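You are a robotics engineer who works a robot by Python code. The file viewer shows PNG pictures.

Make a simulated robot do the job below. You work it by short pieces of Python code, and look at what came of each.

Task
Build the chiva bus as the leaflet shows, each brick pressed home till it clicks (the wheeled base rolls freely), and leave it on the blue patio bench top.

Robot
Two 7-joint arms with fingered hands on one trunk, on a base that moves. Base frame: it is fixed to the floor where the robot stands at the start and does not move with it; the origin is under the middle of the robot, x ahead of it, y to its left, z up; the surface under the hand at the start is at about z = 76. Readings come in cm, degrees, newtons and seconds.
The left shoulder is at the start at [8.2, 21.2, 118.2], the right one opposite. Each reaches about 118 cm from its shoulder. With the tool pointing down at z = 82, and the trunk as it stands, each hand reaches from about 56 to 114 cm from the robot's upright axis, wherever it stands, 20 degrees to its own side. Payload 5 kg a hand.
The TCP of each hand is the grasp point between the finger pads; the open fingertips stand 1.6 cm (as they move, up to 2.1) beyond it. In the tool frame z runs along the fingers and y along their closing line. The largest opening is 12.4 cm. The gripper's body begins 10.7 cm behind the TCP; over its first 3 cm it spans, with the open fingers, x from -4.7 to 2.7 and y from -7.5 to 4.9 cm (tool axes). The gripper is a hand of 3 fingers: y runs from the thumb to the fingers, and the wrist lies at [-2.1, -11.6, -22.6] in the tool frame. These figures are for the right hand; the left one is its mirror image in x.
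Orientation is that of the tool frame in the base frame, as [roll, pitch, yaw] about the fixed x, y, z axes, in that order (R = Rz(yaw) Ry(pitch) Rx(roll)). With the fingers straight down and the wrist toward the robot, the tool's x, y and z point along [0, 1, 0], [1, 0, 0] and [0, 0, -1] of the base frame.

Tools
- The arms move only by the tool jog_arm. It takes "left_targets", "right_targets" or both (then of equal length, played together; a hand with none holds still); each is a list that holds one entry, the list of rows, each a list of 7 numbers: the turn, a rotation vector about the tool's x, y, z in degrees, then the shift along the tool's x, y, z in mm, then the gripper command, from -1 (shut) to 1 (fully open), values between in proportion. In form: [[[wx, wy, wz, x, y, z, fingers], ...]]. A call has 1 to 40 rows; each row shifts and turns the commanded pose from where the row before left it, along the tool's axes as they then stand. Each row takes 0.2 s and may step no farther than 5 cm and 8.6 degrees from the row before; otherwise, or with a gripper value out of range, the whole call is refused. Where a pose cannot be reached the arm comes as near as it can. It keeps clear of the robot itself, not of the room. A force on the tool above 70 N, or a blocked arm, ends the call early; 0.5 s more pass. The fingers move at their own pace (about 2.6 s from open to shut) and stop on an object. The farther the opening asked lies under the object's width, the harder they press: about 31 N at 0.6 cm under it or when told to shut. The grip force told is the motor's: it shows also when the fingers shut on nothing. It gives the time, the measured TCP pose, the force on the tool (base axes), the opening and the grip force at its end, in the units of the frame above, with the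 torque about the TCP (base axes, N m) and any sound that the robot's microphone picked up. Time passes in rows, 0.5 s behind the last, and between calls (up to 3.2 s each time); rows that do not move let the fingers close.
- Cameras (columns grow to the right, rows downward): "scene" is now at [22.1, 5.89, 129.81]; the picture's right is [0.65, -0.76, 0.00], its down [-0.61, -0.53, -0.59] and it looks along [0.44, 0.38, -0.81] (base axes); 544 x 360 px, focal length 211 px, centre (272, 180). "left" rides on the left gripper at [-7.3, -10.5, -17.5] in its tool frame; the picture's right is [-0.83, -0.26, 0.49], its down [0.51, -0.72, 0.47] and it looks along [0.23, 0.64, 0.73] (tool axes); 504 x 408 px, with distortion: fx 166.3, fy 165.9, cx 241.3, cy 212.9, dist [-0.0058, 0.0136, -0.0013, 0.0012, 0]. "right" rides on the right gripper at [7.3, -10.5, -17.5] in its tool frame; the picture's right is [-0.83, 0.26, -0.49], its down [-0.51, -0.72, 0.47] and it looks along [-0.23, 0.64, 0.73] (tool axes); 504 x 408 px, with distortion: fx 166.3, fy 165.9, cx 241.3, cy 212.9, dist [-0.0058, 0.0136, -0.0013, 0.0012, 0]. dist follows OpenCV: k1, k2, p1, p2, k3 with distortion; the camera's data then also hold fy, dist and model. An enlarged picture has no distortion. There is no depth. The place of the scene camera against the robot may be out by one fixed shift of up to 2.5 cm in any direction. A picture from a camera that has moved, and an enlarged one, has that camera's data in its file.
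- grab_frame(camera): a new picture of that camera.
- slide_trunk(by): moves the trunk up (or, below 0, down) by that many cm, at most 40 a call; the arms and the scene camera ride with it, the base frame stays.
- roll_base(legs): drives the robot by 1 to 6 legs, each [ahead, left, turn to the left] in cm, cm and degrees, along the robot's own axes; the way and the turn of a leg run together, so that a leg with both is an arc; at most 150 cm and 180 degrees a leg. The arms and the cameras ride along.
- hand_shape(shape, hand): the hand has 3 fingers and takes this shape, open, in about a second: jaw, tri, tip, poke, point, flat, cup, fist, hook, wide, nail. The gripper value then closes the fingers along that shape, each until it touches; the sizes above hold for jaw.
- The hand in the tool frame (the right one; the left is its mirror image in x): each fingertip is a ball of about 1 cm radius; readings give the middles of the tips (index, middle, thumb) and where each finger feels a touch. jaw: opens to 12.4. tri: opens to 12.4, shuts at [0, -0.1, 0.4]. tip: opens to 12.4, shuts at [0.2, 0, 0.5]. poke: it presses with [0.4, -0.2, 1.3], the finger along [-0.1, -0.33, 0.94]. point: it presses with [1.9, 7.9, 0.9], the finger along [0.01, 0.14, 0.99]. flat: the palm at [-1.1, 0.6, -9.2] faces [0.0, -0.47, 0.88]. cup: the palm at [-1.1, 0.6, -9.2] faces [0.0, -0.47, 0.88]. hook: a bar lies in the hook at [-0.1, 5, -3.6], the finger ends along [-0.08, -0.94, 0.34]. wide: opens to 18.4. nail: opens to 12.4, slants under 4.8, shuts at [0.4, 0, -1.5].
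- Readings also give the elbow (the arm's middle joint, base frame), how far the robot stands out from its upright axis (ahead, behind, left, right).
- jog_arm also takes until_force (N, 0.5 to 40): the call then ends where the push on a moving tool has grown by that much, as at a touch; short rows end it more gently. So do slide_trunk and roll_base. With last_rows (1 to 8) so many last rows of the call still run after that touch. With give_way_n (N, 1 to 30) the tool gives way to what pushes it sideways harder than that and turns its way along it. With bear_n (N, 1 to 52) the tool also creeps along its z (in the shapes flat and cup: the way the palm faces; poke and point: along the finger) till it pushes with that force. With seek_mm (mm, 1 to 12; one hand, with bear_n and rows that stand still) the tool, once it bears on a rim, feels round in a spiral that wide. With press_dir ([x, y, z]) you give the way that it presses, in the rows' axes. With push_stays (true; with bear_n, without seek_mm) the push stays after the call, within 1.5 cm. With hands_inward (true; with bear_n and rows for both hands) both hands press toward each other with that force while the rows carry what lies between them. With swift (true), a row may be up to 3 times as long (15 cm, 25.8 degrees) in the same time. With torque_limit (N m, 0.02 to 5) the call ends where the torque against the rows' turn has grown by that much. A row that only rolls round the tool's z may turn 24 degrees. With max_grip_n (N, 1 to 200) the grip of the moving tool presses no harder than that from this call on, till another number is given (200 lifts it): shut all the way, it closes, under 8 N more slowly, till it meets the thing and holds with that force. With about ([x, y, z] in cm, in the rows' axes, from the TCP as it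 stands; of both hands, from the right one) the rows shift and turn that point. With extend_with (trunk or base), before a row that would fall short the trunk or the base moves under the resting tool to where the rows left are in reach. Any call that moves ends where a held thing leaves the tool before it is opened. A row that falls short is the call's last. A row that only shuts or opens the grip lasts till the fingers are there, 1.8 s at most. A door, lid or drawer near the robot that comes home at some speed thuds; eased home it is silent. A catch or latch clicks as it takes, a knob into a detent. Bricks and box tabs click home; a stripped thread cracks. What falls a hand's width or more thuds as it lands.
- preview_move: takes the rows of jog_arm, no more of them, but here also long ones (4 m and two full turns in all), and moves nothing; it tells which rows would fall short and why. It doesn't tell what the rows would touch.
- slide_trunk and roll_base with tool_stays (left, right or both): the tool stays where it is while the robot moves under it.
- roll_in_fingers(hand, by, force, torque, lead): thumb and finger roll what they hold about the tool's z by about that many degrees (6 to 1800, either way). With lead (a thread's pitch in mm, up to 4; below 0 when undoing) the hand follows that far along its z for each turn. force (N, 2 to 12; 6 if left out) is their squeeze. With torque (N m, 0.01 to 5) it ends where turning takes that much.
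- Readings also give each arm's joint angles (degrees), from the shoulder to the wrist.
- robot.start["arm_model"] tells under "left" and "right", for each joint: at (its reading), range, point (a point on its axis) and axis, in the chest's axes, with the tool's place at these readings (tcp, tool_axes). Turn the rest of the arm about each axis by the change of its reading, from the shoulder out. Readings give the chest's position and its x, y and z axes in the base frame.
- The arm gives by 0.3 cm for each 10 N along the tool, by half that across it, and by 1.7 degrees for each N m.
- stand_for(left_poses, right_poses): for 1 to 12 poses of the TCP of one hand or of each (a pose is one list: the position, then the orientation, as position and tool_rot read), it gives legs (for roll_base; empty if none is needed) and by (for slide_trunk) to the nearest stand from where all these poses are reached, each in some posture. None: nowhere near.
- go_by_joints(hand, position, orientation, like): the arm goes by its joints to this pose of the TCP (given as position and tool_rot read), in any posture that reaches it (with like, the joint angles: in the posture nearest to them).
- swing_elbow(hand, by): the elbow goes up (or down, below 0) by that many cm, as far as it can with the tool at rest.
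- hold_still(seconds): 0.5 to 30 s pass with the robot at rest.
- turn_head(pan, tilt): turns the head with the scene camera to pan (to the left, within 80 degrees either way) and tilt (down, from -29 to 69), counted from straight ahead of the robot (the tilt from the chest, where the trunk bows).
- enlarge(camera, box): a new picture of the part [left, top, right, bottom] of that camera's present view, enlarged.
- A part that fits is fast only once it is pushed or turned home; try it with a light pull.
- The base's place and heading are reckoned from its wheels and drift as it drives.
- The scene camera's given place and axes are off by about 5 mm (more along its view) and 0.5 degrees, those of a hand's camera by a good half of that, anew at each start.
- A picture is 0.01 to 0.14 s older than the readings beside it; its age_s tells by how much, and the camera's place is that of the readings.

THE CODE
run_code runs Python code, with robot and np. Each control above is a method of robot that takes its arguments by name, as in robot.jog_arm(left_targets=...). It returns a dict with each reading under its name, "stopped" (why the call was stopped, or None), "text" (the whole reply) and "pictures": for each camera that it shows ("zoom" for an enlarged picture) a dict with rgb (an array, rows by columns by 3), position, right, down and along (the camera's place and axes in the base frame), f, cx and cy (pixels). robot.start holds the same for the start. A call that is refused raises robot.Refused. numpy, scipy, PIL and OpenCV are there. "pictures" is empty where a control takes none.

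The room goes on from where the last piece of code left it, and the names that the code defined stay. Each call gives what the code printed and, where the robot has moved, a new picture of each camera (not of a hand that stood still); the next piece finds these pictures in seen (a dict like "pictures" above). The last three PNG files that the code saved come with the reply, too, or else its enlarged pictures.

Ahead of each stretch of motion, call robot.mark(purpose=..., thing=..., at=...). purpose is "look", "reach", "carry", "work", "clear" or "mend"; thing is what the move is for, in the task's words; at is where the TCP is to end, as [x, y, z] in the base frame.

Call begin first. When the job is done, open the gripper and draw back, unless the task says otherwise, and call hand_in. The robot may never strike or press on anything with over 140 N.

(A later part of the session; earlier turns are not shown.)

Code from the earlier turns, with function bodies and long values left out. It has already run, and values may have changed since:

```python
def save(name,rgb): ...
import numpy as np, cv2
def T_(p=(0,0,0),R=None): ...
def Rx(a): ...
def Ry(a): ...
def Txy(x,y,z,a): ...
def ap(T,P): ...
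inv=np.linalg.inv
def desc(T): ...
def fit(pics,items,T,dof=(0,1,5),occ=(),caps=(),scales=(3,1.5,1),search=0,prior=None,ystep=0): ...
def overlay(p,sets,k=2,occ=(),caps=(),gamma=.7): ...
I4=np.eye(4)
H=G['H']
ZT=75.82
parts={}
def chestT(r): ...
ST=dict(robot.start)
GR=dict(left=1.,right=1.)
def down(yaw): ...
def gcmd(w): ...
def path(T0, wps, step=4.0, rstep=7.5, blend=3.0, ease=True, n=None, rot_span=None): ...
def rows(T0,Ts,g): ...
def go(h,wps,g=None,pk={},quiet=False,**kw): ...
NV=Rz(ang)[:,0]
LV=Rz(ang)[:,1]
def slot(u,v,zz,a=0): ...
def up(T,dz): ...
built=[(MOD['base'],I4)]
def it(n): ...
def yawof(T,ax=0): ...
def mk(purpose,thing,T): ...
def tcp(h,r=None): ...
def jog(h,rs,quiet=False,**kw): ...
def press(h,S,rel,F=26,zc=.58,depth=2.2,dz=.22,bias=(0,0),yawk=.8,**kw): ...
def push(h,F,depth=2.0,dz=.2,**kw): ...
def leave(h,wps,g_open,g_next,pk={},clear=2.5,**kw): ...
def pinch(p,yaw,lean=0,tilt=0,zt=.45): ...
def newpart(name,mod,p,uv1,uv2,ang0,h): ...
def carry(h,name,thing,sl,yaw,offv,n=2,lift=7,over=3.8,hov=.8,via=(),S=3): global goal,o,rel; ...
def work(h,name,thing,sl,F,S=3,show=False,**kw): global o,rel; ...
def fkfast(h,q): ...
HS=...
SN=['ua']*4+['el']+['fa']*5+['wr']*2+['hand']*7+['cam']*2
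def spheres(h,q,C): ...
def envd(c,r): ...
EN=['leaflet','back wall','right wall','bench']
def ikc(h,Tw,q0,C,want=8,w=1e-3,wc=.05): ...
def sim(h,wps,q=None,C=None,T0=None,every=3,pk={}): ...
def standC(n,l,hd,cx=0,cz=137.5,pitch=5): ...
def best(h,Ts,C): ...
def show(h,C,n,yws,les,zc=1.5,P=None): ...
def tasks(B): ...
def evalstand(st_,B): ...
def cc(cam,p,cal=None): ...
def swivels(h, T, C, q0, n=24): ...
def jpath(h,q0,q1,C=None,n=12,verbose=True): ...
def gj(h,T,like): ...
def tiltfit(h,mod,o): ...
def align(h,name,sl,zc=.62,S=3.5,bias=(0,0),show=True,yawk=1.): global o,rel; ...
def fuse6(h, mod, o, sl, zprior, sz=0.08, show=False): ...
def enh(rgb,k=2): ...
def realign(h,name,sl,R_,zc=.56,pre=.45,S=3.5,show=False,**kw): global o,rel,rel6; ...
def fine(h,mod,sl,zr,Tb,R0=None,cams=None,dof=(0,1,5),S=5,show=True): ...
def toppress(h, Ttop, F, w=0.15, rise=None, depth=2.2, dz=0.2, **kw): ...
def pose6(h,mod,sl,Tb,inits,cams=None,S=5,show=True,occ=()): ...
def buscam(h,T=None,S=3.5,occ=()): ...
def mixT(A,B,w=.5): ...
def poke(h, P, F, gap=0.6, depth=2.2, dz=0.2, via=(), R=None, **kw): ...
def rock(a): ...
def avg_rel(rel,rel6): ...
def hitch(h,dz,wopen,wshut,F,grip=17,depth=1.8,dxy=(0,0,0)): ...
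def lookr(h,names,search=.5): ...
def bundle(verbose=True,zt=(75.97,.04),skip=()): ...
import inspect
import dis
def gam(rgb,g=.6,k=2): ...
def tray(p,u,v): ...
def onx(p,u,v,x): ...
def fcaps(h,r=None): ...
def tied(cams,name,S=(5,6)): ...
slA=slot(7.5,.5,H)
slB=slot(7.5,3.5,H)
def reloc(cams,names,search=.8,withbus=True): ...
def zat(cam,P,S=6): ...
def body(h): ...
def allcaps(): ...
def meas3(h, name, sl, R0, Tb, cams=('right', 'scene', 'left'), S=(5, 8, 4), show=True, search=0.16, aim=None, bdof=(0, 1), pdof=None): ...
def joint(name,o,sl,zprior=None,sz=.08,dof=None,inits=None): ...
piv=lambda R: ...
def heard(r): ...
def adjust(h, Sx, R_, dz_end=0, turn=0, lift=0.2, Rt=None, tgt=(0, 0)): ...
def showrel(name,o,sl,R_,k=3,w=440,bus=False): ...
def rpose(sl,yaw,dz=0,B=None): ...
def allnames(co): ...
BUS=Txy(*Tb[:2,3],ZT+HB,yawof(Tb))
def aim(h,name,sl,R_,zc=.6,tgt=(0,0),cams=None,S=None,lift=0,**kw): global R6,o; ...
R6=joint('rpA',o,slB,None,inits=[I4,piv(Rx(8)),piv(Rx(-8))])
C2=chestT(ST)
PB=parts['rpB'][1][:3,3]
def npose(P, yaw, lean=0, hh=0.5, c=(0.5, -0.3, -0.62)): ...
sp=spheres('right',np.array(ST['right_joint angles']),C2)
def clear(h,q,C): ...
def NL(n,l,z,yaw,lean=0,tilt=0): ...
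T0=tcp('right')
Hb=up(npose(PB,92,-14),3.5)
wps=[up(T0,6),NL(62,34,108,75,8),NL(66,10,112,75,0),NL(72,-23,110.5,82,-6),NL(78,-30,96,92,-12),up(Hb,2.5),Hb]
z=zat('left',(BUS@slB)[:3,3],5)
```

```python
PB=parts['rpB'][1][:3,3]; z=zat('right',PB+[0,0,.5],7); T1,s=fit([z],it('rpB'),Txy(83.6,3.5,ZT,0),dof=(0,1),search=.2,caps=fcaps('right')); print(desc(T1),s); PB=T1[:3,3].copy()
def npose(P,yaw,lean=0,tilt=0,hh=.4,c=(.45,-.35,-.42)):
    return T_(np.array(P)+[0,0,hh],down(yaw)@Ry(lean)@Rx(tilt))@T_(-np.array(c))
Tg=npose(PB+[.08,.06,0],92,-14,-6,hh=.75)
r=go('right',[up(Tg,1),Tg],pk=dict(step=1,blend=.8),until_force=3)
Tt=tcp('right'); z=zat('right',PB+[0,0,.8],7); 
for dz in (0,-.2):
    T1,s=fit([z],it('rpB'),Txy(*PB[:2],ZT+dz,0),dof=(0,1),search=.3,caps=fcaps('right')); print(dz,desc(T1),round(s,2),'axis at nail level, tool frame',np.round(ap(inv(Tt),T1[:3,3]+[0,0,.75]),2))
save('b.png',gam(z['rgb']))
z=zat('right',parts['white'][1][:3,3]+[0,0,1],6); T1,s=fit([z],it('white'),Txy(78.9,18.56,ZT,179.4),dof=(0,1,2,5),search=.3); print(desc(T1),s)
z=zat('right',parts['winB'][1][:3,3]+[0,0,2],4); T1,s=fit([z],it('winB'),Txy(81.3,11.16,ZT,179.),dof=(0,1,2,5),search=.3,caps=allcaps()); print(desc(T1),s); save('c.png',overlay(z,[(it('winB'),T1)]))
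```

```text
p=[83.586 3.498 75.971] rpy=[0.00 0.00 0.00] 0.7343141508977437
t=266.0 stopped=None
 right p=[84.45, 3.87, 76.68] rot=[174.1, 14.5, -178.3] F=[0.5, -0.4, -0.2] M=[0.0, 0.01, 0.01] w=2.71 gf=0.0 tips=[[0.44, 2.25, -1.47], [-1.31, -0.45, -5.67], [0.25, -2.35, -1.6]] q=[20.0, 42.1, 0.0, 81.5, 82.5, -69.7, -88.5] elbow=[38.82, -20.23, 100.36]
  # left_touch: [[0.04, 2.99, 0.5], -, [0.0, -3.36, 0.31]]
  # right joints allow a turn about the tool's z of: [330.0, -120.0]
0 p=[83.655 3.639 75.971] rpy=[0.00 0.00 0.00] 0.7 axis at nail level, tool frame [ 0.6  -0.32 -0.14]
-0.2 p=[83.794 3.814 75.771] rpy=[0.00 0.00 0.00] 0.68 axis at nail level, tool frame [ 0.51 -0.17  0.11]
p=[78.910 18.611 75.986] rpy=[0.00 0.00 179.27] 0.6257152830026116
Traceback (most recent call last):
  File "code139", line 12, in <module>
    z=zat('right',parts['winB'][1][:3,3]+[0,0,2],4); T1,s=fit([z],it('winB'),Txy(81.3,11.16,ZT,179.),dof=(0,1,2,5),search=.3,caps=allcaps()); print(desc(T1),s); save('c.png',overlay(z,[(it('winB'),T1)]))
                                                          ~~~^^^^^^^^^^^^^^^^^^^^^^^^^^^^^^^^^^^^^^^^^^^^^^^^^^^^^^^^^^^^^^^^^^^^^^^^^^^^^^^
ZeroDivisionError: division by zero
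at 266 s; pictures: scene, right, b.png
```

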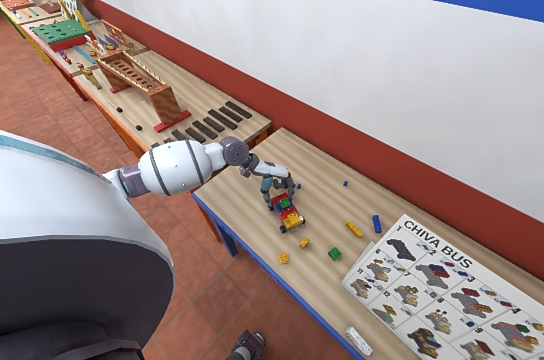

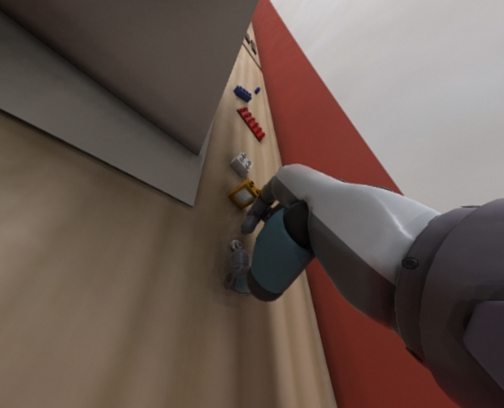

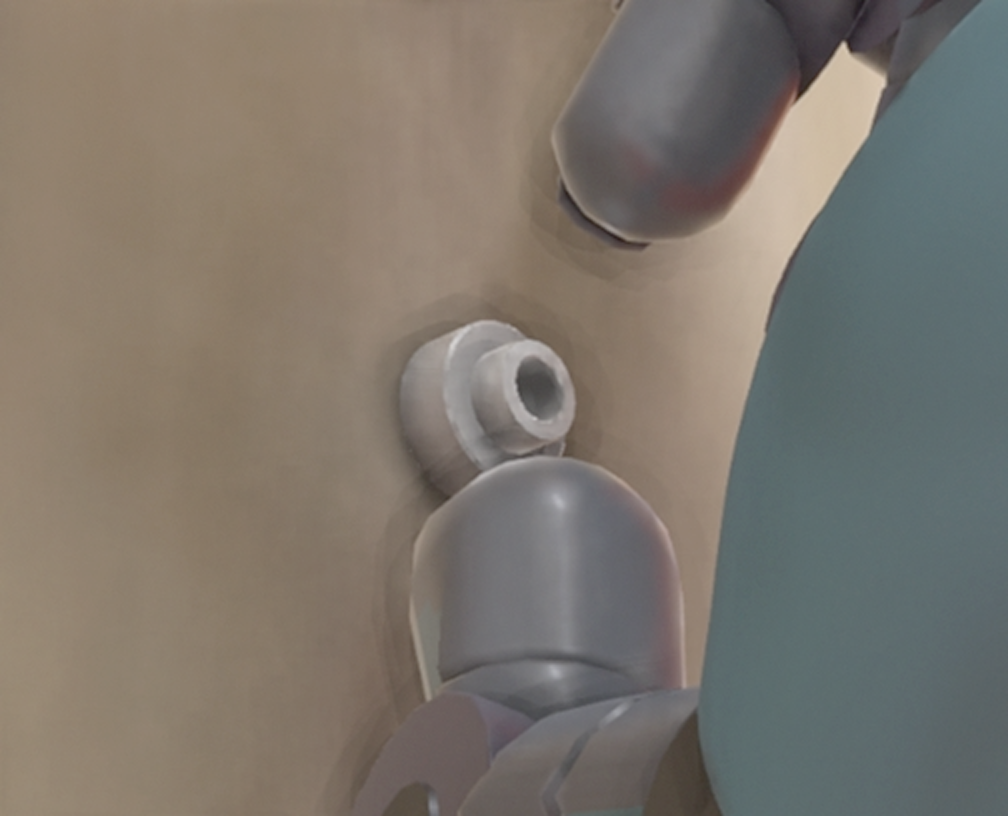

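```python
g0=tcp('right'); dxy=g0[:3,:3]@np.array([.08,.06,0]); dxy[2]=0; g1=T_(dxy)@g0
Ts=[up(g1,-.3),up(g1,-.55)]+[up(g1,-.55-.1*k) for k in range(1,10)]
r=jog('right',rows(g0,Ts,GR['right']),until_force=2)
Tt=tcp('right'); print(Tt[:3,3]-g0[:3,3]); z=zat('right',PB+[0,0,.8],7)
T1,s=fit([z],it('rpB'),Txy(83.655,3.64,ZT,0),dof=(0,1),search=.3,caps=fcaps('right')); print(desc(T1),round(s,2),np.round(ap(inv(Tt),T1[:3,3]+[0,0,.4]),2))
print('tip heights',ap(Tt,np.array(ST['right_fingertips']))[:,2]-ZT)
save('b.png',gam(z['rgb']))
```

```text
t=267.6 stopped=stopped in row 5 (right hand): the force on the tool changed by as much as was asked; the commanded pose now lies on the row's line, as far along as the tool got
 right p=[84.37, 3.95, 75.83] rot=[174.1, 14.4, -178.3] F=[-0.6, 1.0, -0.1] M=[-0.02, -0.01, 0.0] w=2.71 gf=0.1 tips=[[0.44, 2.25, -1.47], [-1.31, -0.45, -5.67], [0.25, -2.35, -1.6]] q=[20.0, 41.7, -0.2, 80.9, 82.3, -69.3, -89.2] elbow=[38.63, -20.34, 100.08]
  # left_touch: [[0.05, 2.92, 0.57], -, [0.04, -3.42, 0.43]]
  # right joints allow a turn about the tool's z of: [330.0, -120.0]
  # stopped in row 5 (right hand): the force on the tool changed by as much as was asked; the commanded pose now lies on the row's line, as far along as the tool got
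[-1.20096045e-04  1.93249084e-02 -8.78640550e-01]
p=[83.690 3.565 75.971] rpy=[0.00 0.00 0.00] 0.69 [ 0.44 -0.36 -0.65]
tip heights [1.45230834 5.66377167 1.16364527]
at 268 s; pictures: scene, right, b.png
```

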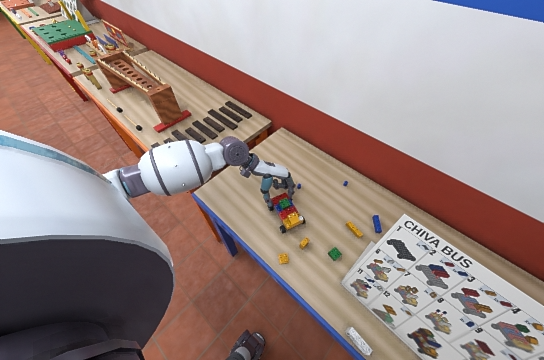

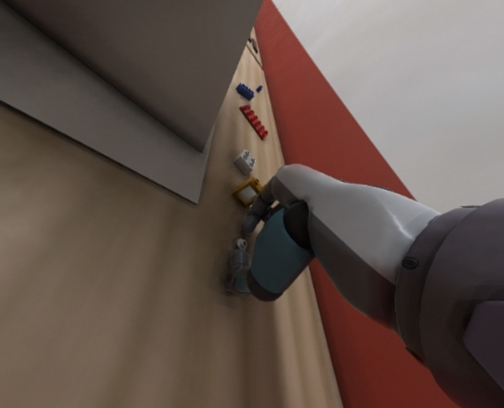

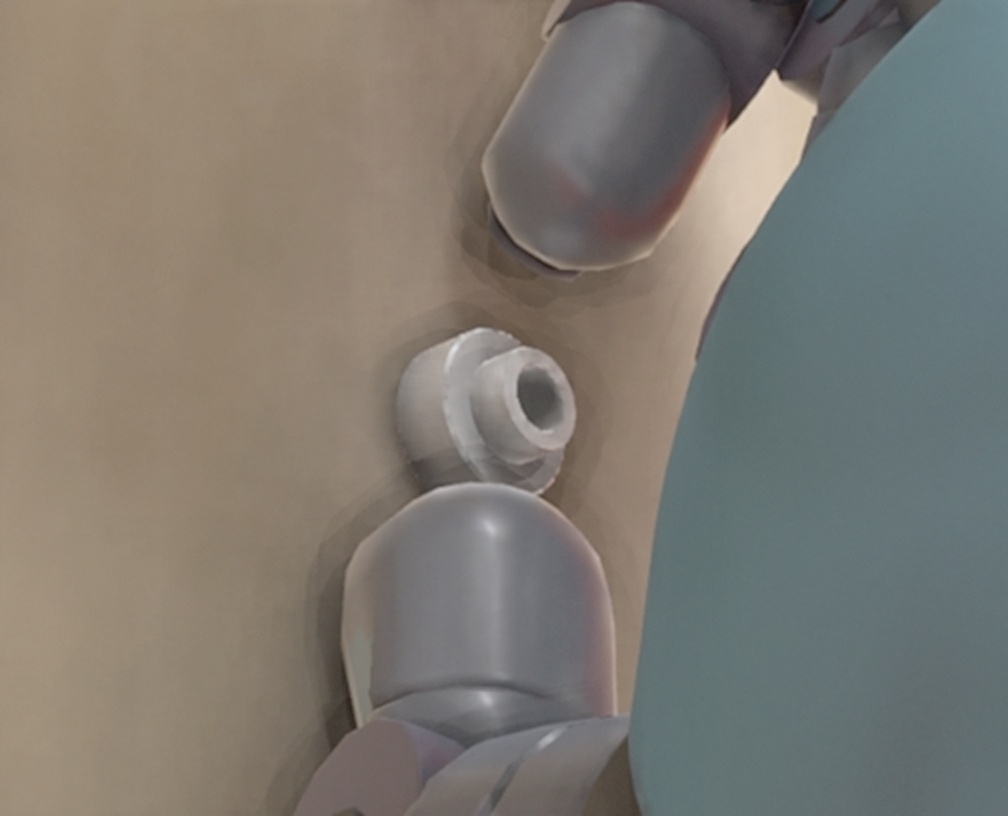

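```python
g0=tcp('right')
r=jog('right',rows(g0,[up(g0,.2)],GR['right'])+[[0,0,0,0,0,0,-1]]*2,max_grip_n=7)
Tt=tcp('right'); print(Tt[:3,3]-g0[:3,3]); z=zat('right',PB+[0,0,.8],7); save('a.png',gam(z['rgb']))
t=ST['right_touch']
if t and t[0] and t[2]:
    mk('carry','white round plate',T_((BUS@slA)[:3,3]))
    r=jog('right',rows(Tt,[up(Tt,d) for d in (.4,1.1,1.9,2.8,4)],-1))
    Tt=tcp('right'); z1=zat('right',ap(Tt,[.55,-.25,-.9]),7); save('b.png',gam(z1['rgb']))
```

```text
t=269.7 stopped=None
 right p=[84.29, 3.93, 76.15] rot=[174.1, 14.4, -178.3] F=[0.2, -0.9, 1.2] M=[0.02, 0.01, 0.02] w=0.46 gf=7.1 tips=[[0.7, 1.11, -1.24], [-1.2, -0.39, -6.55], [0.32, -1.79, -1.68]] q=[19.9, 41.8, -0.1, 81.3, 82.4, -69.4, -88.9] elbow=[38.46, -19.95, 100.0]
  # left_touch: [[0.02, 3.02, 0.44], -, [0.01, -3.25, 0.42]]
  # right_touch: [[0.25, 0.48, -0.51], -, [0.19, -1.05, -0.49]]
  # right joints allow a turn about the tool's z of: [330.0, -120.0]
[-0.06584433 -0.02231246  0.24277912]
t=271.2 stopped=None
 right p=[84.37, 3.88, 80.06] rot=[173.9, 13.9, -178.3] F=[0.0, -0.5, -0.7] M=[0.0, 0.0, -0.01] w=0.4 gf=7.5 tips=[[0.7, 1.11, -1.24], [-1.19, -0.21, -7.06], [0.29, -1.83, -1.53]] q=[20.0, 43.8, 0.8, 84.8, 83.1, -71.3, -85.0] elbow=[38.81, -21.48, 101.18]
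  # left_touch: [[0.08, 2.97, 0.52], -, [0.0, -3.28, 0.4]]
  # right_touch: [[0.19, 0.43, -0.49], -, [0.22, -1.12, -0.49]]
  # right joints allow a turn about the tool's z of: [330.0, -130.0]
at 271 s; pictures: scene, right, a.png, b.png
```

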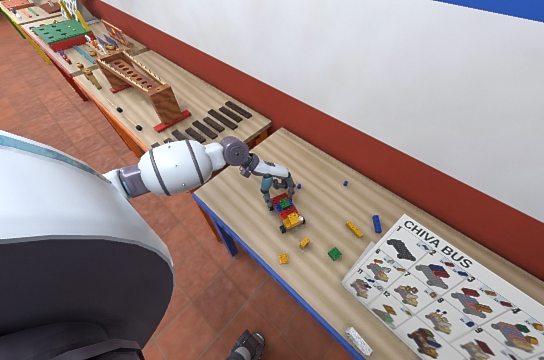

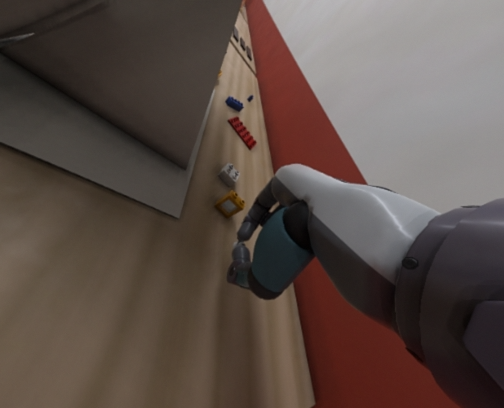

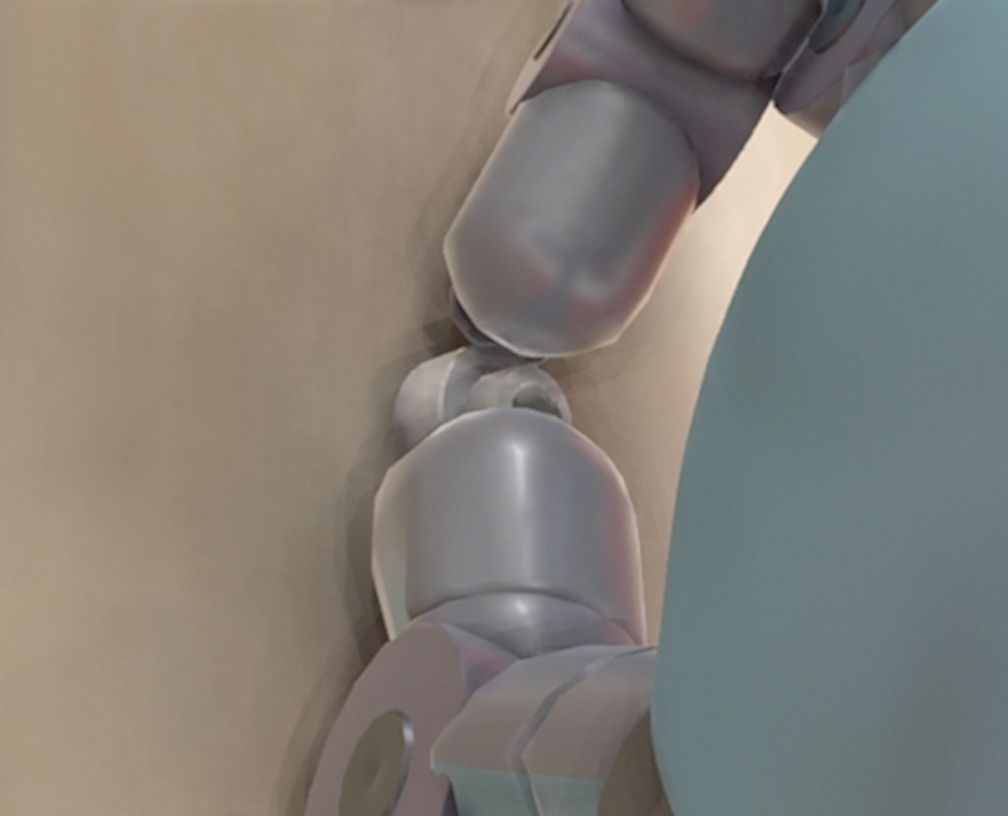

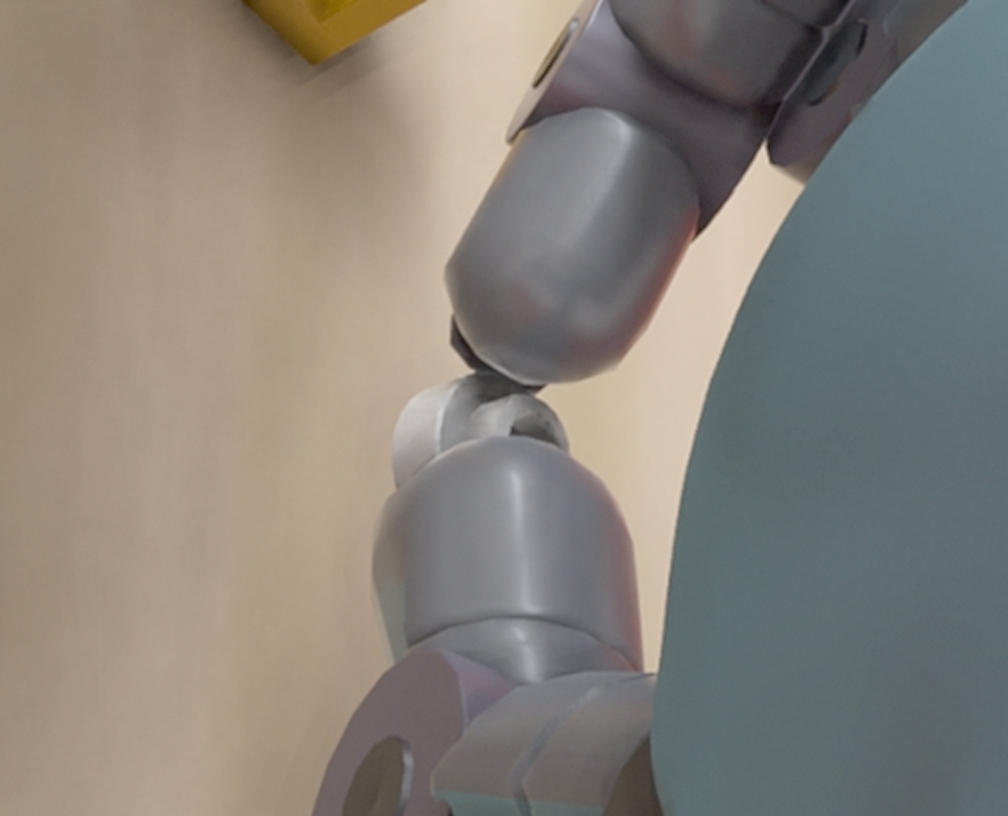

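```python
Ti=inv(Tt); cp=fcaps('right')
Tp=T_(ap(Tt,[.35,-.6,-.05]),np.eye(3))
for R0 in (np.eye(3),Rx(8),Rx(-8),Ry(8)):
    T1,s=fit([z1],it('rpB'),Tp@piv(R0),dof=(0,1),caps=cp,search=.3); T1,s=fit([z1],it('rpB'),T1,dof=(0,1,3,4),caps=cp,scales=(2,1.2))
    print(np.round(ap(Ti,T1[:3,3]),2),'world tilt',np.round(np.degrees(T1[:2,2]),1),round(s,3))
save('b.png',overlay(z1,[(it('rpB'),T1)],caps=cp))
inh=Ti@T1
Gn=rpose(slA,yawof(BUS)+180+6); print(desc(Gn))
T0=tcp('right')
wps=[NL(78,-30,96,92,-12,-5),NL(72,-23,110.5,86,-12,-5),NL(66,10,112,86,-12,-5),NL(62,34,108,90,-12,-5),up(Gn,7),up(Gn,1.2)]
qe=sim('right',wps,every=3)
```

```text
[ 0.58 -0.63 -0.11] world tilt [ 3.5 -1.1] 0.607
[ 0.55 -0.59 -0.1 ] world tilt [ 1.6 -4.5] 0.614
[ 0.41 -0.93 -0.11] world tilt [-2.7  1.1] 0.395
[ 0.55 -0.6  -0.11] world tilt [ 2.5 -3.9] 0.632
p=[39.969 61.349 81.166] rpy=[178.14 16.26 -175.31]
0 [84.2  3.5 82. ] e=0.00 [ 20.  45.   2.  87.  84. -72. -83.] elbow [ 39. -22. 102.] clear 9.4 leaflet/hand
3 [83.7  0.4 93.3] e=0.00 [ 20.  52.   7.  93.  88. -79. -75.] elbow [ 40. -26. 107.] clear 6.4 leaflet/hand
6 [ 79.3   2.  103.6] e=0.00 [ 16.  56.  14. 107.  90. -81. -60.] elbow [ 39. -29. 109.] clear 5.9 leaflet/hand
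9 [ 73.6   7.2 110.7] e=0.00 [ 16.  58.  16. 120.  89. -82. -44.] elbow [ 39. -30. 111.] clear 7.7 right wall/el
12 [ 67.5  17.2 111.2] e=0.00 [ 24.  56.   4. 131.  81. -81. -29.] elbow [ 42. -27. 109.] clear 9.3 right wall/el
15 [ 61.5  27.3 111.7] e=0.00 [ 37.  47. -12. 139.  69. -86. -14.] elbow [ 48. -20. 106.] clear 11.9 leaflet/hand
18 [ 55.5  37.4 111.1] e=0.00 [ 45.  35. -27. 141.  56. -92.  -3.] elbow [ 51.  -9. 103.] clear 12.2 leaflet/hand
21 [ 49.6  47.4 109.2] e=0.00 [ 49.  23. -41. 139.  43. -96.   2.] elbow [ 52.   2. 100.] clear 9.7 leaflet/el
24 [ 44.7  55.3 104.2] e=0.00 [ 48.  15. -53. 133.  32. -93.   3.] elbow [50.  8. 98.] clear 9.0 leaflet/el
27 [41.6 59.3 93.5] e=0.00 [ 43.  14. -63. 126.  20. -83.   0.] elbow [45.  8. 95.] clear 9.2 bench/el
30 [40.  61.3 83.5] e=0.00 [ 38.  14. -68. 117.  14. -72.  -1.] elbow [42.  7. 93.] clear 7.8 bench/el
31 [40.  61.3 82.4] e=0.00 [ 38.  14. -69. 116.  13. -71.  -1.] elbow [42.  6. 93.] clear 7.7 bench/el
worst (5.7, 'leaflet/hand', 5)
at 271 s; pictures: b.png
```

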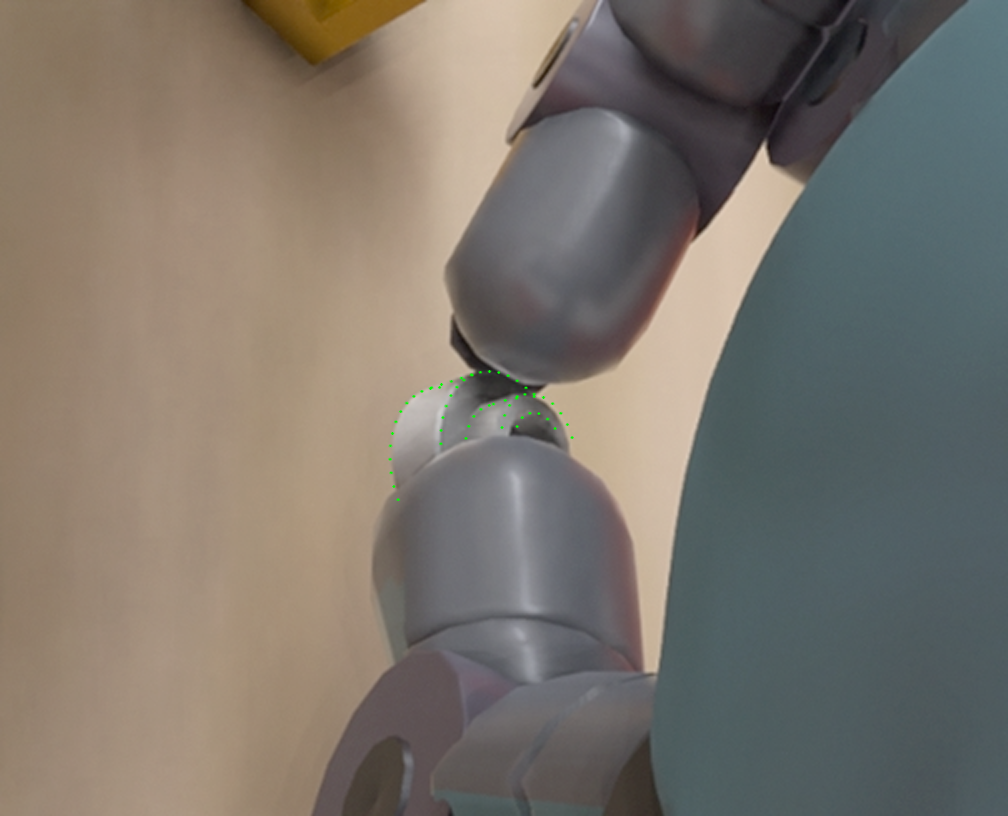

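```python
mk('carry','white round plate',Gn)
r=go('right',wps,pk=dict(step=4.2,blend=3),max_grip_n=8)
R0=inv(BUS@slA)@tcp('right')@inh; print(desc(R0))
o=meas3('right','rpB',slA,Txy(0,0,R0[2,3],0),BUS,cams=('right','scene','left'),S=(6,9,4),show=True,search=.32)
R6=joint('rpB',o,slA,None,inits=[I4,piv(Rx(6)),piv(Ry(-6))])
showrel('rpB',o,slA,R6,bus=False)
```

```text
t=277.8 stopped=None
 right p=[40.12, 61.22, 82.14] rot=[178.2, 16.6, -175.4] F=[-2.2, -0.5, 1.7] M=[-0.01, -0.05, -0.02] w=0.5 gf=4.9 tips=[[0.62, 0.98, -1.42], [-1.19, -0.21, -7.06], [0.3, -1.7, -1.63]] q=[38.5, 14.9, -69.2, 115.7, 13.0, -70.3, -0.6] elbow=[42.34, 5.92, 92.78]
  # left_touch: [[0.04, 2.97, 0.5], -, [0.03, -3.32, 0.44]]
  # right_touch: [[0.38, 0.43, -0.51], -, [0.32, -1.1, -0.67]]
  # right joints allow a turn about the tool's z of: [70.0, -150.0]
p=[0.148 0.050 1.005] rpy=[-0.01 -0.35 92.87]
right rel [ 0.33 -0.26  1.  ] yaw 0.0 sc 0.43 0.45 bus d [-0.01 -0.01] dxy/dz [ 0.82 -0.71]
Traceback (most recent call last):
  File "code143", line 5, in <module>
    o=meas3('right','rpB',slA,Txy(0,0,R0[2,3],0),BUS,cams=('right','scene','left'),S=(6,9,4),show=True,search=.32)
  File "code117", line 13, in meas3
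    T1,s1=fit([z],item,T2@sl@R0,caps=cpp,occ=occ_of(T2),search=search,dof=pdof or ((0,1) if rnd else (0,1,5)),scales=(2,1.3,1))
          ~~~^^^^^^^^^^^^^^^^^^^^^^^^^^^^^^^^^^^^^^^^^^^^^^^^^^^^^^^^^^^^^^^^^^^^^^^^^^^^^^^^^^^^^^^^^^^^^^^^^^^^^^^^^^^^^^^^^^
ZeroDivisionError: division by zero
at 278 s; pictures: scene, right, right_m.png
```

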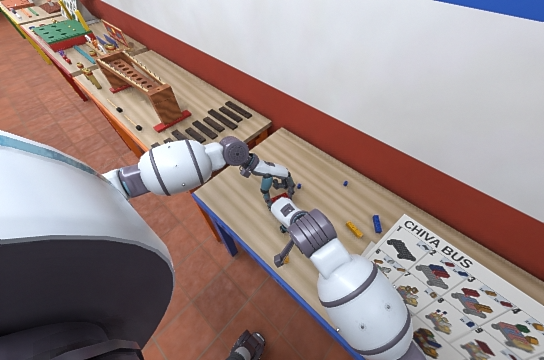

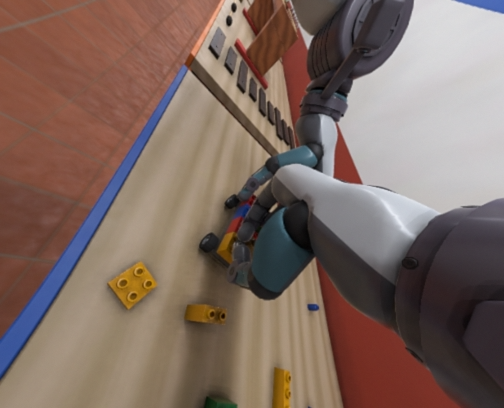

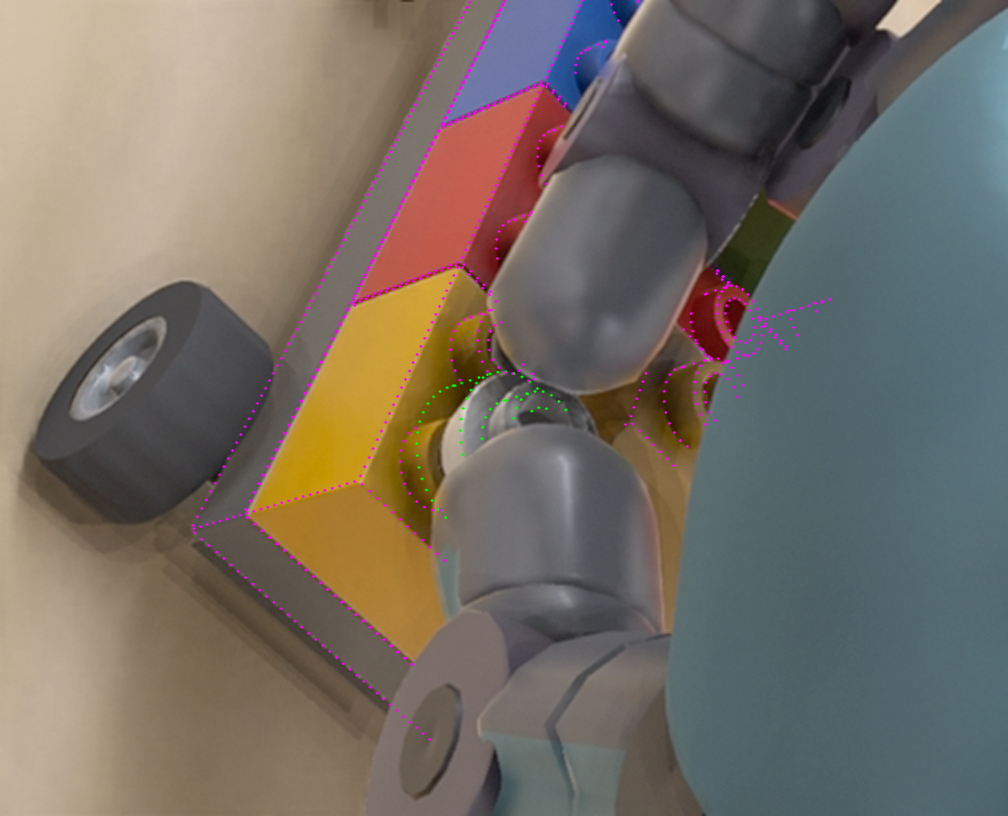

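```python
c=(BUS@slA)[:3,3]+[0,0,1.3]
zr=zat('right',c,8); zl=zat('left',c,7); zs=zat('scene',c,8)
save('b.png',gam(zr['rgb'])); save('c.png',gam(zl['rgb'])); save('a.png',gam(zs['rgb']))
```

```text
at 278 s; pictures: b.png, c.png, a.png
```

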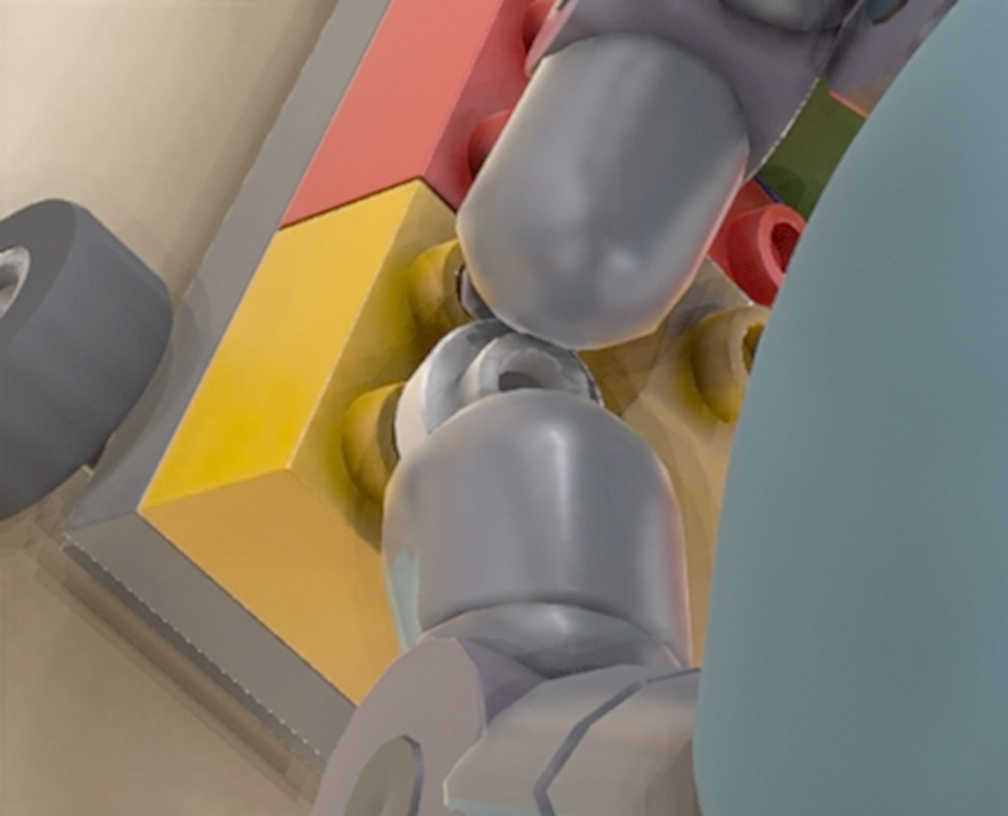

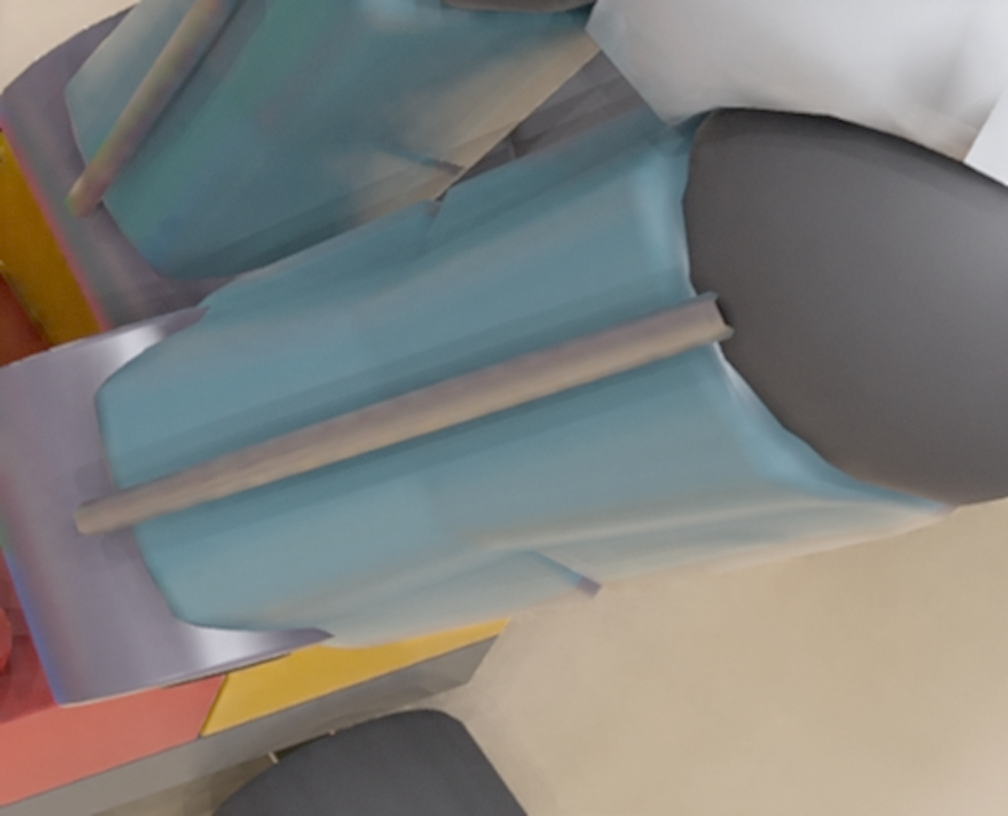

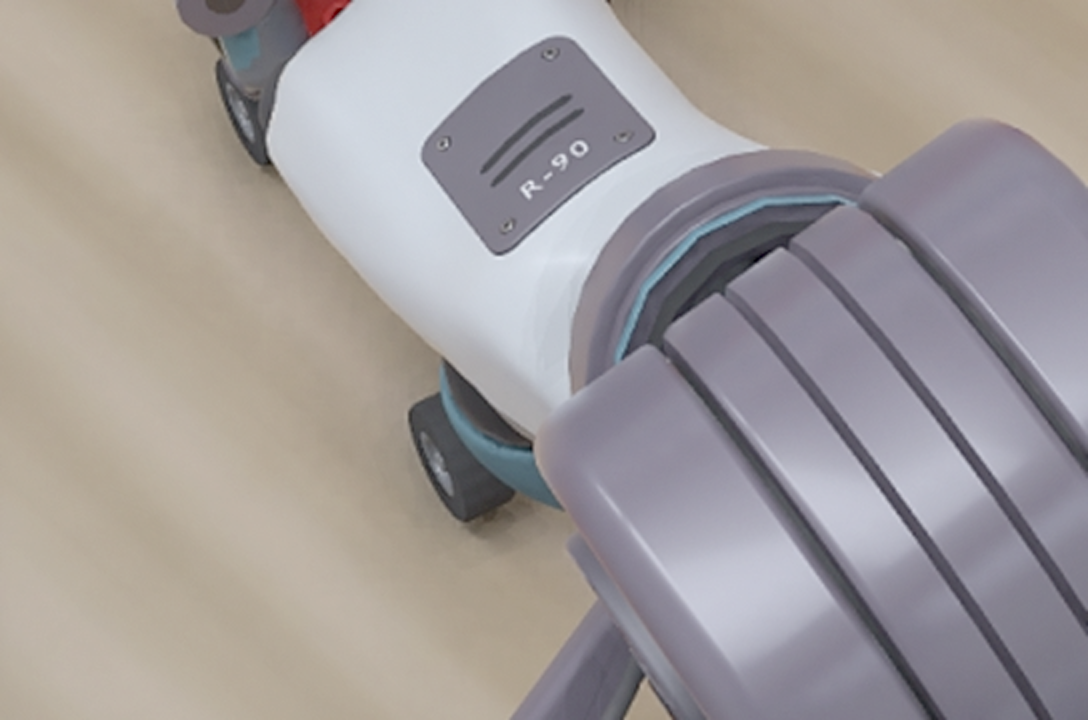

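```python
Tt=tcp('right'); Ti=inv(Tt); cp=fcaps('right')
def tiltscan(z,name,Tt,pv=(.45,-.58,-.52),hp=.42,As=range(-20,31,5),Bs=(-10,-5,0,5,10)):
    out=[]
    for a in As:
        for b in Bs:
            Rl=Ry(-a)@Rx(-b)@np.diag([1,-1,-1.])
            T=Tt@T_(pv,Rl)@T_((0,0,-hp))
            T1,s=fit([z],it(name),T,dof=(0,1),caps=cp,scales=(2,1.2))
            out.append((s,a,b,T1))
    out.sort(key=lambda t:-t[0])
    for s,a,b,T1 in out[:6]: print(round(s,3),a,b,'axis in tool',np.round(np.degrees((inv(Tt)@T1)[:2,2]),1),'pivot',np.round(ap(inv(Tt)@T1,[0,0,hp]),2),'rel',desc(inv(BUS@slA)@T1@Txy(0,0,0,-yawof(inv(BUS@slA)@T1))))
    return out[0][3]
T1=tiltscan(zr,'rpB',Tt); save('b.png',overlay(zr,[(it('rpB'),T1)],caps=cp))
print('before',np.round(np.degrees(inh[:2,2]),1),np.round(ap(inh,[0,0,.42]),2))
```

```text
0.669 10 -5 axis in tool [9.9 5. ] pivot [ 0.49 -0.56 -0.53] rel p=[0.137 0.176 1.056] rpy=[26.75 -0.44 -0.82]
0.658 10 0 axis in tool [9.9 0. ] pivot [ 0.49 -0.57 -0.53] rel p=[0.111 0.175 1.056] rpy=[26.38 4.01 1.41]
0.644 10 -10 axis in tool [9.8 9.9] pivot [ 0.49 -0.56 -0.53] rel p=[0.174 0.180 1.059] rpy=[27.30 -4.88 -3.09]
0.644 -20 5 axis in tool [-19.5  -5. ] pivot [ 0.42 -0.61 -0.51] rel p=[0.129 0.038 1.015] rpy=[-4.10 6.35 -0.43]
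0.634 5 -10 axis in tool [4.9 9.9] pivot [ 0.51 -0.57 -0.54] rel p=[0.184 0.132 1.044] rpy=[22.36 -5.57 -2.65]
0.631 -20 0 axis in tool [-19.6   0. ] pivot [ 0.44 -0.62 -0.52] rel p=[0.173 0.017 1.012] rpy=[-3.56 1.39 -0.10]
before [-16.    1.8] [ 0.44 -0.58 -0.51]
at 278 s; pictures: b.png
```

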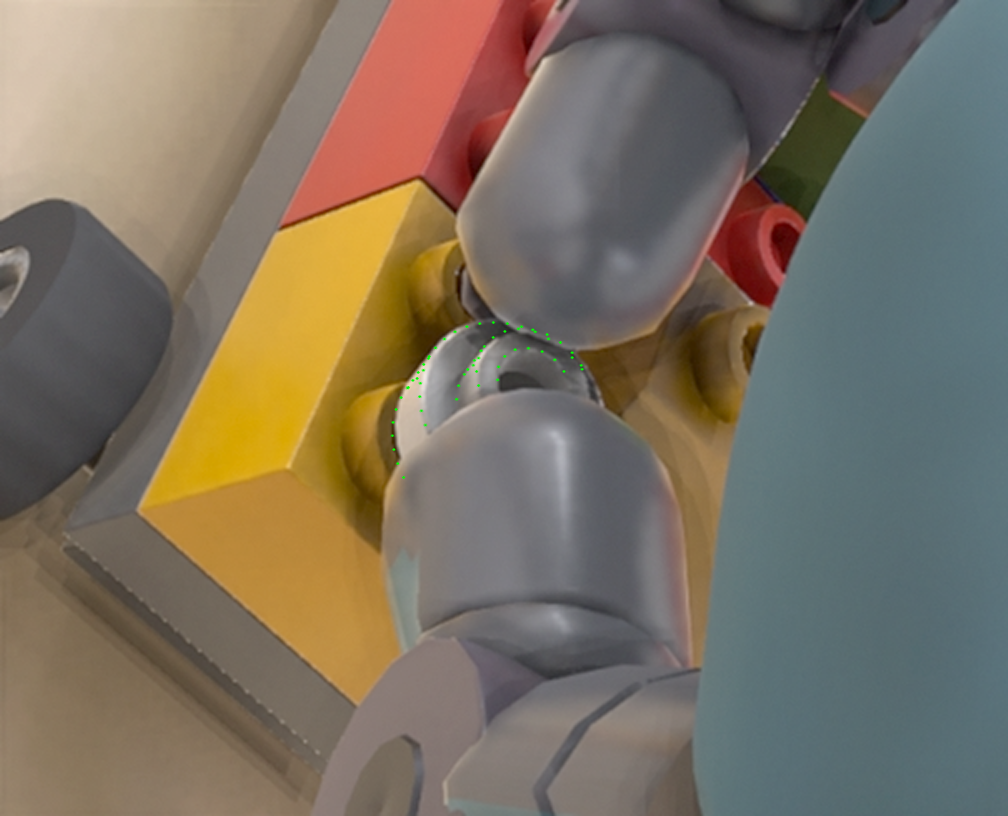

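```python
inh=Ti@T1; pv=ap(inh,[0,0,.42]); yb=yawof(BUS)
Rh=down(yb+192)@Ry(-2)@Rx(-5)
def hp(P): return T_(np.array(P)+[0,0,.42],Rh)@T_(-pv)
Pl=ap(BUS@slot(6.5,2,2*H),[0,0,.44]); Tl=hp(Pl)
mk('mend','white round plate',Tl)
T0=tcp('right'); dz=Tl[2,3]-T0[2,3]; print(dz)
Ts=path(T0,[up(T0,dz+.9),up(Tl,.9),up(Tl,.45)],step=1.0,rstep=5,blend=.6)
r=jog('right',rows(T0,Ts,-1))
r=push('right',4,depth=1.0,dz=.1)
slL=slot(6.5,2,2*H+.44)
o=meas3('right','rpB',slL,Txy(0,0,0,0),BUS,cams=('right','scene','left'),S=(6,9,4),show=False,search=.32)
R6=joint('rpB',o[:2],slL,None,inits=[I4,piv(Rx(8)),piv(Ry(-6))])
showrel('rpB',o,slL,R6,bus=False)
```

```text
1.2371714976080739
t=279.7 stopped=None
 right p=[42.51, 63.13, 83.85] rot=[175.0, 2.0, -168.9] F=[0.1, -1.1, -0.2] M=[0.0, 0.0, 0.02] w=0.37 gf=5.0 tips=[[0.62, 0.98, -1.42], [-1.33, -0.4, -6.6], [0.3, -1.7, -1.63]] q=[43.6, 15.3, -63.2, 109.0, 39.9, -65.3, -9.7] elbow=[45.97, 7.2, 94.97]
  # left_touch: [[0.02, 3.02, 0.52], -, [0.0, -3.27, 0.26]]
  # right_touch: [[0.48, 0.52, -0.49], -, [0.29, -1.0, -0.62]]
  # right joints allow a turn about the tool's z of: [140.0, -200.0]
t=281.6 stopped=stopped in row 6 (right hand): the force on the tool changed by as much as was asked; the commanded pose now lies on the row's line, as far along as the tool got
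 right p=[42.43, 63.05, 83.58] rot=[175.0, 1.9, -169.0] F=[0.0, -0.2, 0.3] M=[-0.01, -0.03, 0.01] w=0.41 gf=4.9 tips=[[0.62, 0.98, -1.42], [-1.33, -0.4, -6.6], [0.34, -1.75, -1.7]] q=[43.5, 15.4, -63.2, 108.9, 39.8, -65.0, -9.7] elbow=[46.17, 6.94, 95.22]
  # left_touch: [[-0.02, 3.02, 0.56], -, [0.02, -3.29, 0.23]]
  # right_touch: [[0.4, 0.51, -0.63], -, [0.32, -1.04, -0.57]]
  # right joints allow a turn about the tool's z of: [140.0, -200.0]
  # stopped in row 6 (right hand): the force on the tool changed by as much as was asked; the commanded pose now lies on the row's line, as far along as the tool got
right rel [-0.22 -0.02  0.  ] yaw 0.0 sc 0.52 0.54 bus d [0.16 0.  ] dxy/dz [ 0.81 -0.29]
scene rel [-0.25  0.05  0.  ] yaw 0.0 sc 0.59 0.58 bus d [0.17 0.06] dxy/dz [ 0.41 -0.32]
left rel [-0.21  0.11  0.  ] yaw 0.0 sc 0.72 0.53 bus d [0.09 0.17] dxy/dz [-0.6  -0.66]
  joint p=[-0.233 0.117 0.075] rpy=[8.98 1.36 0.00] 0.707
  joint p=[-0.256 0.114 0.031] rpy=[7.96 0.93 0.00] 0.713
  joint p=[-0.257 0.121 0.039] rpy=[8.65 1.22 -0.00] 0.71
at 282 s; pictures: scene, right, a.png
```

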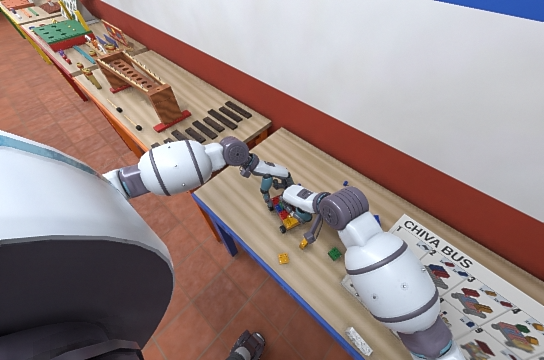

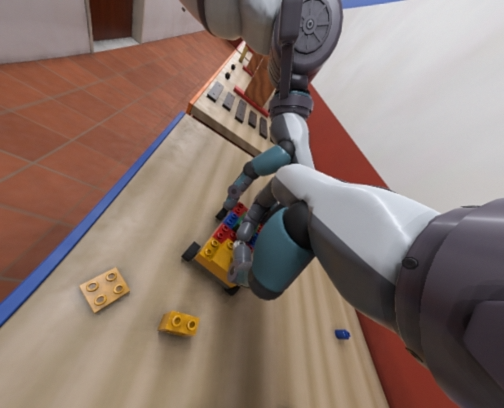

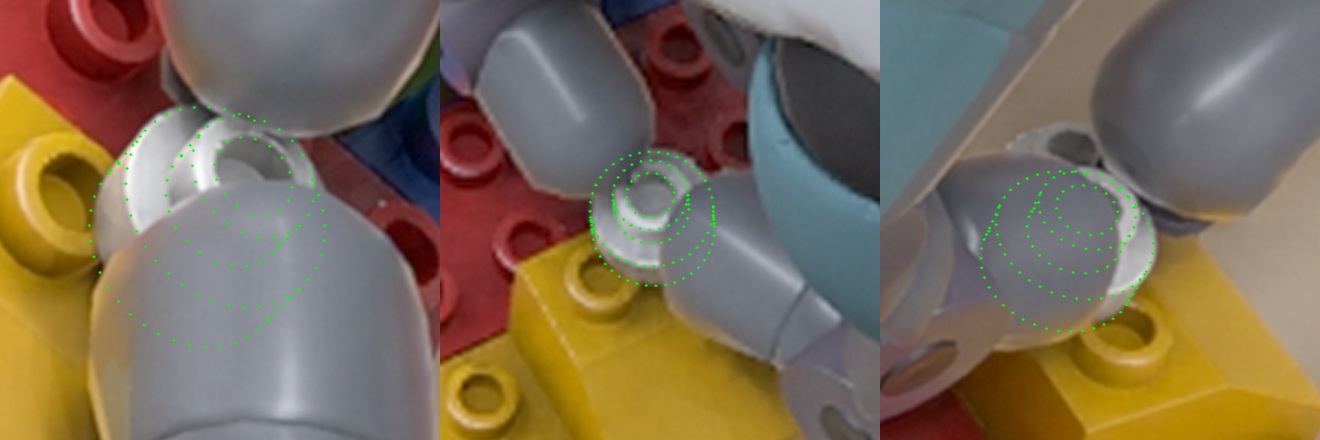

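```python
R6=joint('rpB',o,slL,None,inits=[I4,piv(Rx(8)),piv(Ry(-6))])
Br=o[0][1]; inh=inv(tcp('right'))@Br@slL@R6; print(np.round(inh[:3,3],2),np.round(np.degrees(inh[:2,2]),1))
Gn=rpose(slA,yawof(Br)+180+12,B=Br); M=inv(Br@slA)@Gn; print(desc(Gn),np.round(ap(M,np.array(ST['right_fingertips'])+[0,-.2,0]),2).tolist())
mk('carry','white round plate',Gn)
off=T_(Br[:3,:3]@np.array([0,-.2,0])); T0=tcp('right')
r=go('right',[up(T0,.6),up(off@Gn,2.95),up(off@Gn,.66)],pk=dict(step=.8,rstep=4,blend=.4))
Rp=inv(Br@slA)@tcp('right')@inh; Rp=Rp@Txy(0,0,0,-yawof(Rp)); print(desc(Rp))
o=meas3('right','rpB',slA,Rp,BUS,cams=('right','scene','left'),S=(6,9,4),show=False,search=.24)
R6=joint('rpB',o,slA,None,inits=[I4,piv(Rx(6)),piv(Ry(-6))])
showrel('rpB',o,slA,R6,bus=False)
```

```text
joint p=[-0.239 0.108 0.074] rpy=[8.36 2.36 0.00] 0.72
  joint p=[-0.240 0.118 0.058] rpy=[8.97 1.16 0.00] 0.723
  joint p=[-0.240 0.119 0.064] rpy=[9.13 1.50 -0.00] 0.723
[ 0.39 -0.48  0.05] [7.3 5.2]
p=[39.917 61.255 81.133] rpy=[174.74 -7.35 -168.36] [[-1.09, -0.27, 1.59], [0.16, 2.65, 6.33], [1.53, 0.6, 1.58]]
t=284.0 stopped=None
 right p=[39.65, 61.35, 81.67] rot=[174.5, -6.9, -168.2] F=[0.3, -0.2, -0.4] M=[0.01, 0.0, -0.03] w=0.34 gf=5.1 tips=[[0.62, 0.98, -1.42], [-1.33, -0.4, -6.6], [0.45, -1.65, -1.63]] q=[41.2, 16.6, -62.3, 107.8, 47.9, -64.1, -11.0] elbow=[44.71, 5.44, 94.51]
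  # left_touch: [[-0.04, 2.98, 0.48], -, [-0.04, -3.25, 0.33]]
  # right_touch: [[0.38, 0.5, -0.59], -, [0.27, -0.98, -0.62]]
  # right joints allow a turn about the tool's z of: [130.0, -190.0]
p=[-0.052 -0.297 0.595] rpy=[0.20 0.35 -0.00]
right rel [ 0.05 -0.29  0.6 ] yaw -0.0 sc 0.63 0.38 bus d [0.1  0.06] dxy/dz [ 0.75 -0.12]
scene rel [ 0.05 -0.31  0.6 ] yaw -0.0 sc 0.67 0.3 bus d [0.17 0.09] dxy/dz [ 0.37 -0.27]
left rel [ 0.02 -0.3   0.6 ] yaw -0.0 sc 0.82 0.41 bus d [0.09 0.19] dxy/dz [-0.64 -0.44]
  joint p=[0.006 -0.284 0.570] rpy=[0.92 3.00 -0.00] 0.685
  joint p=[0.075 -0.261 0.554] rpy=[2.30 -2.39 -0.00] 0.662
  joint p=[0.074 -0.271 0.551] rpy=[1.72 -2.49 0.00] 0.655
at 284 s; pictures: scene, right, a.png
```

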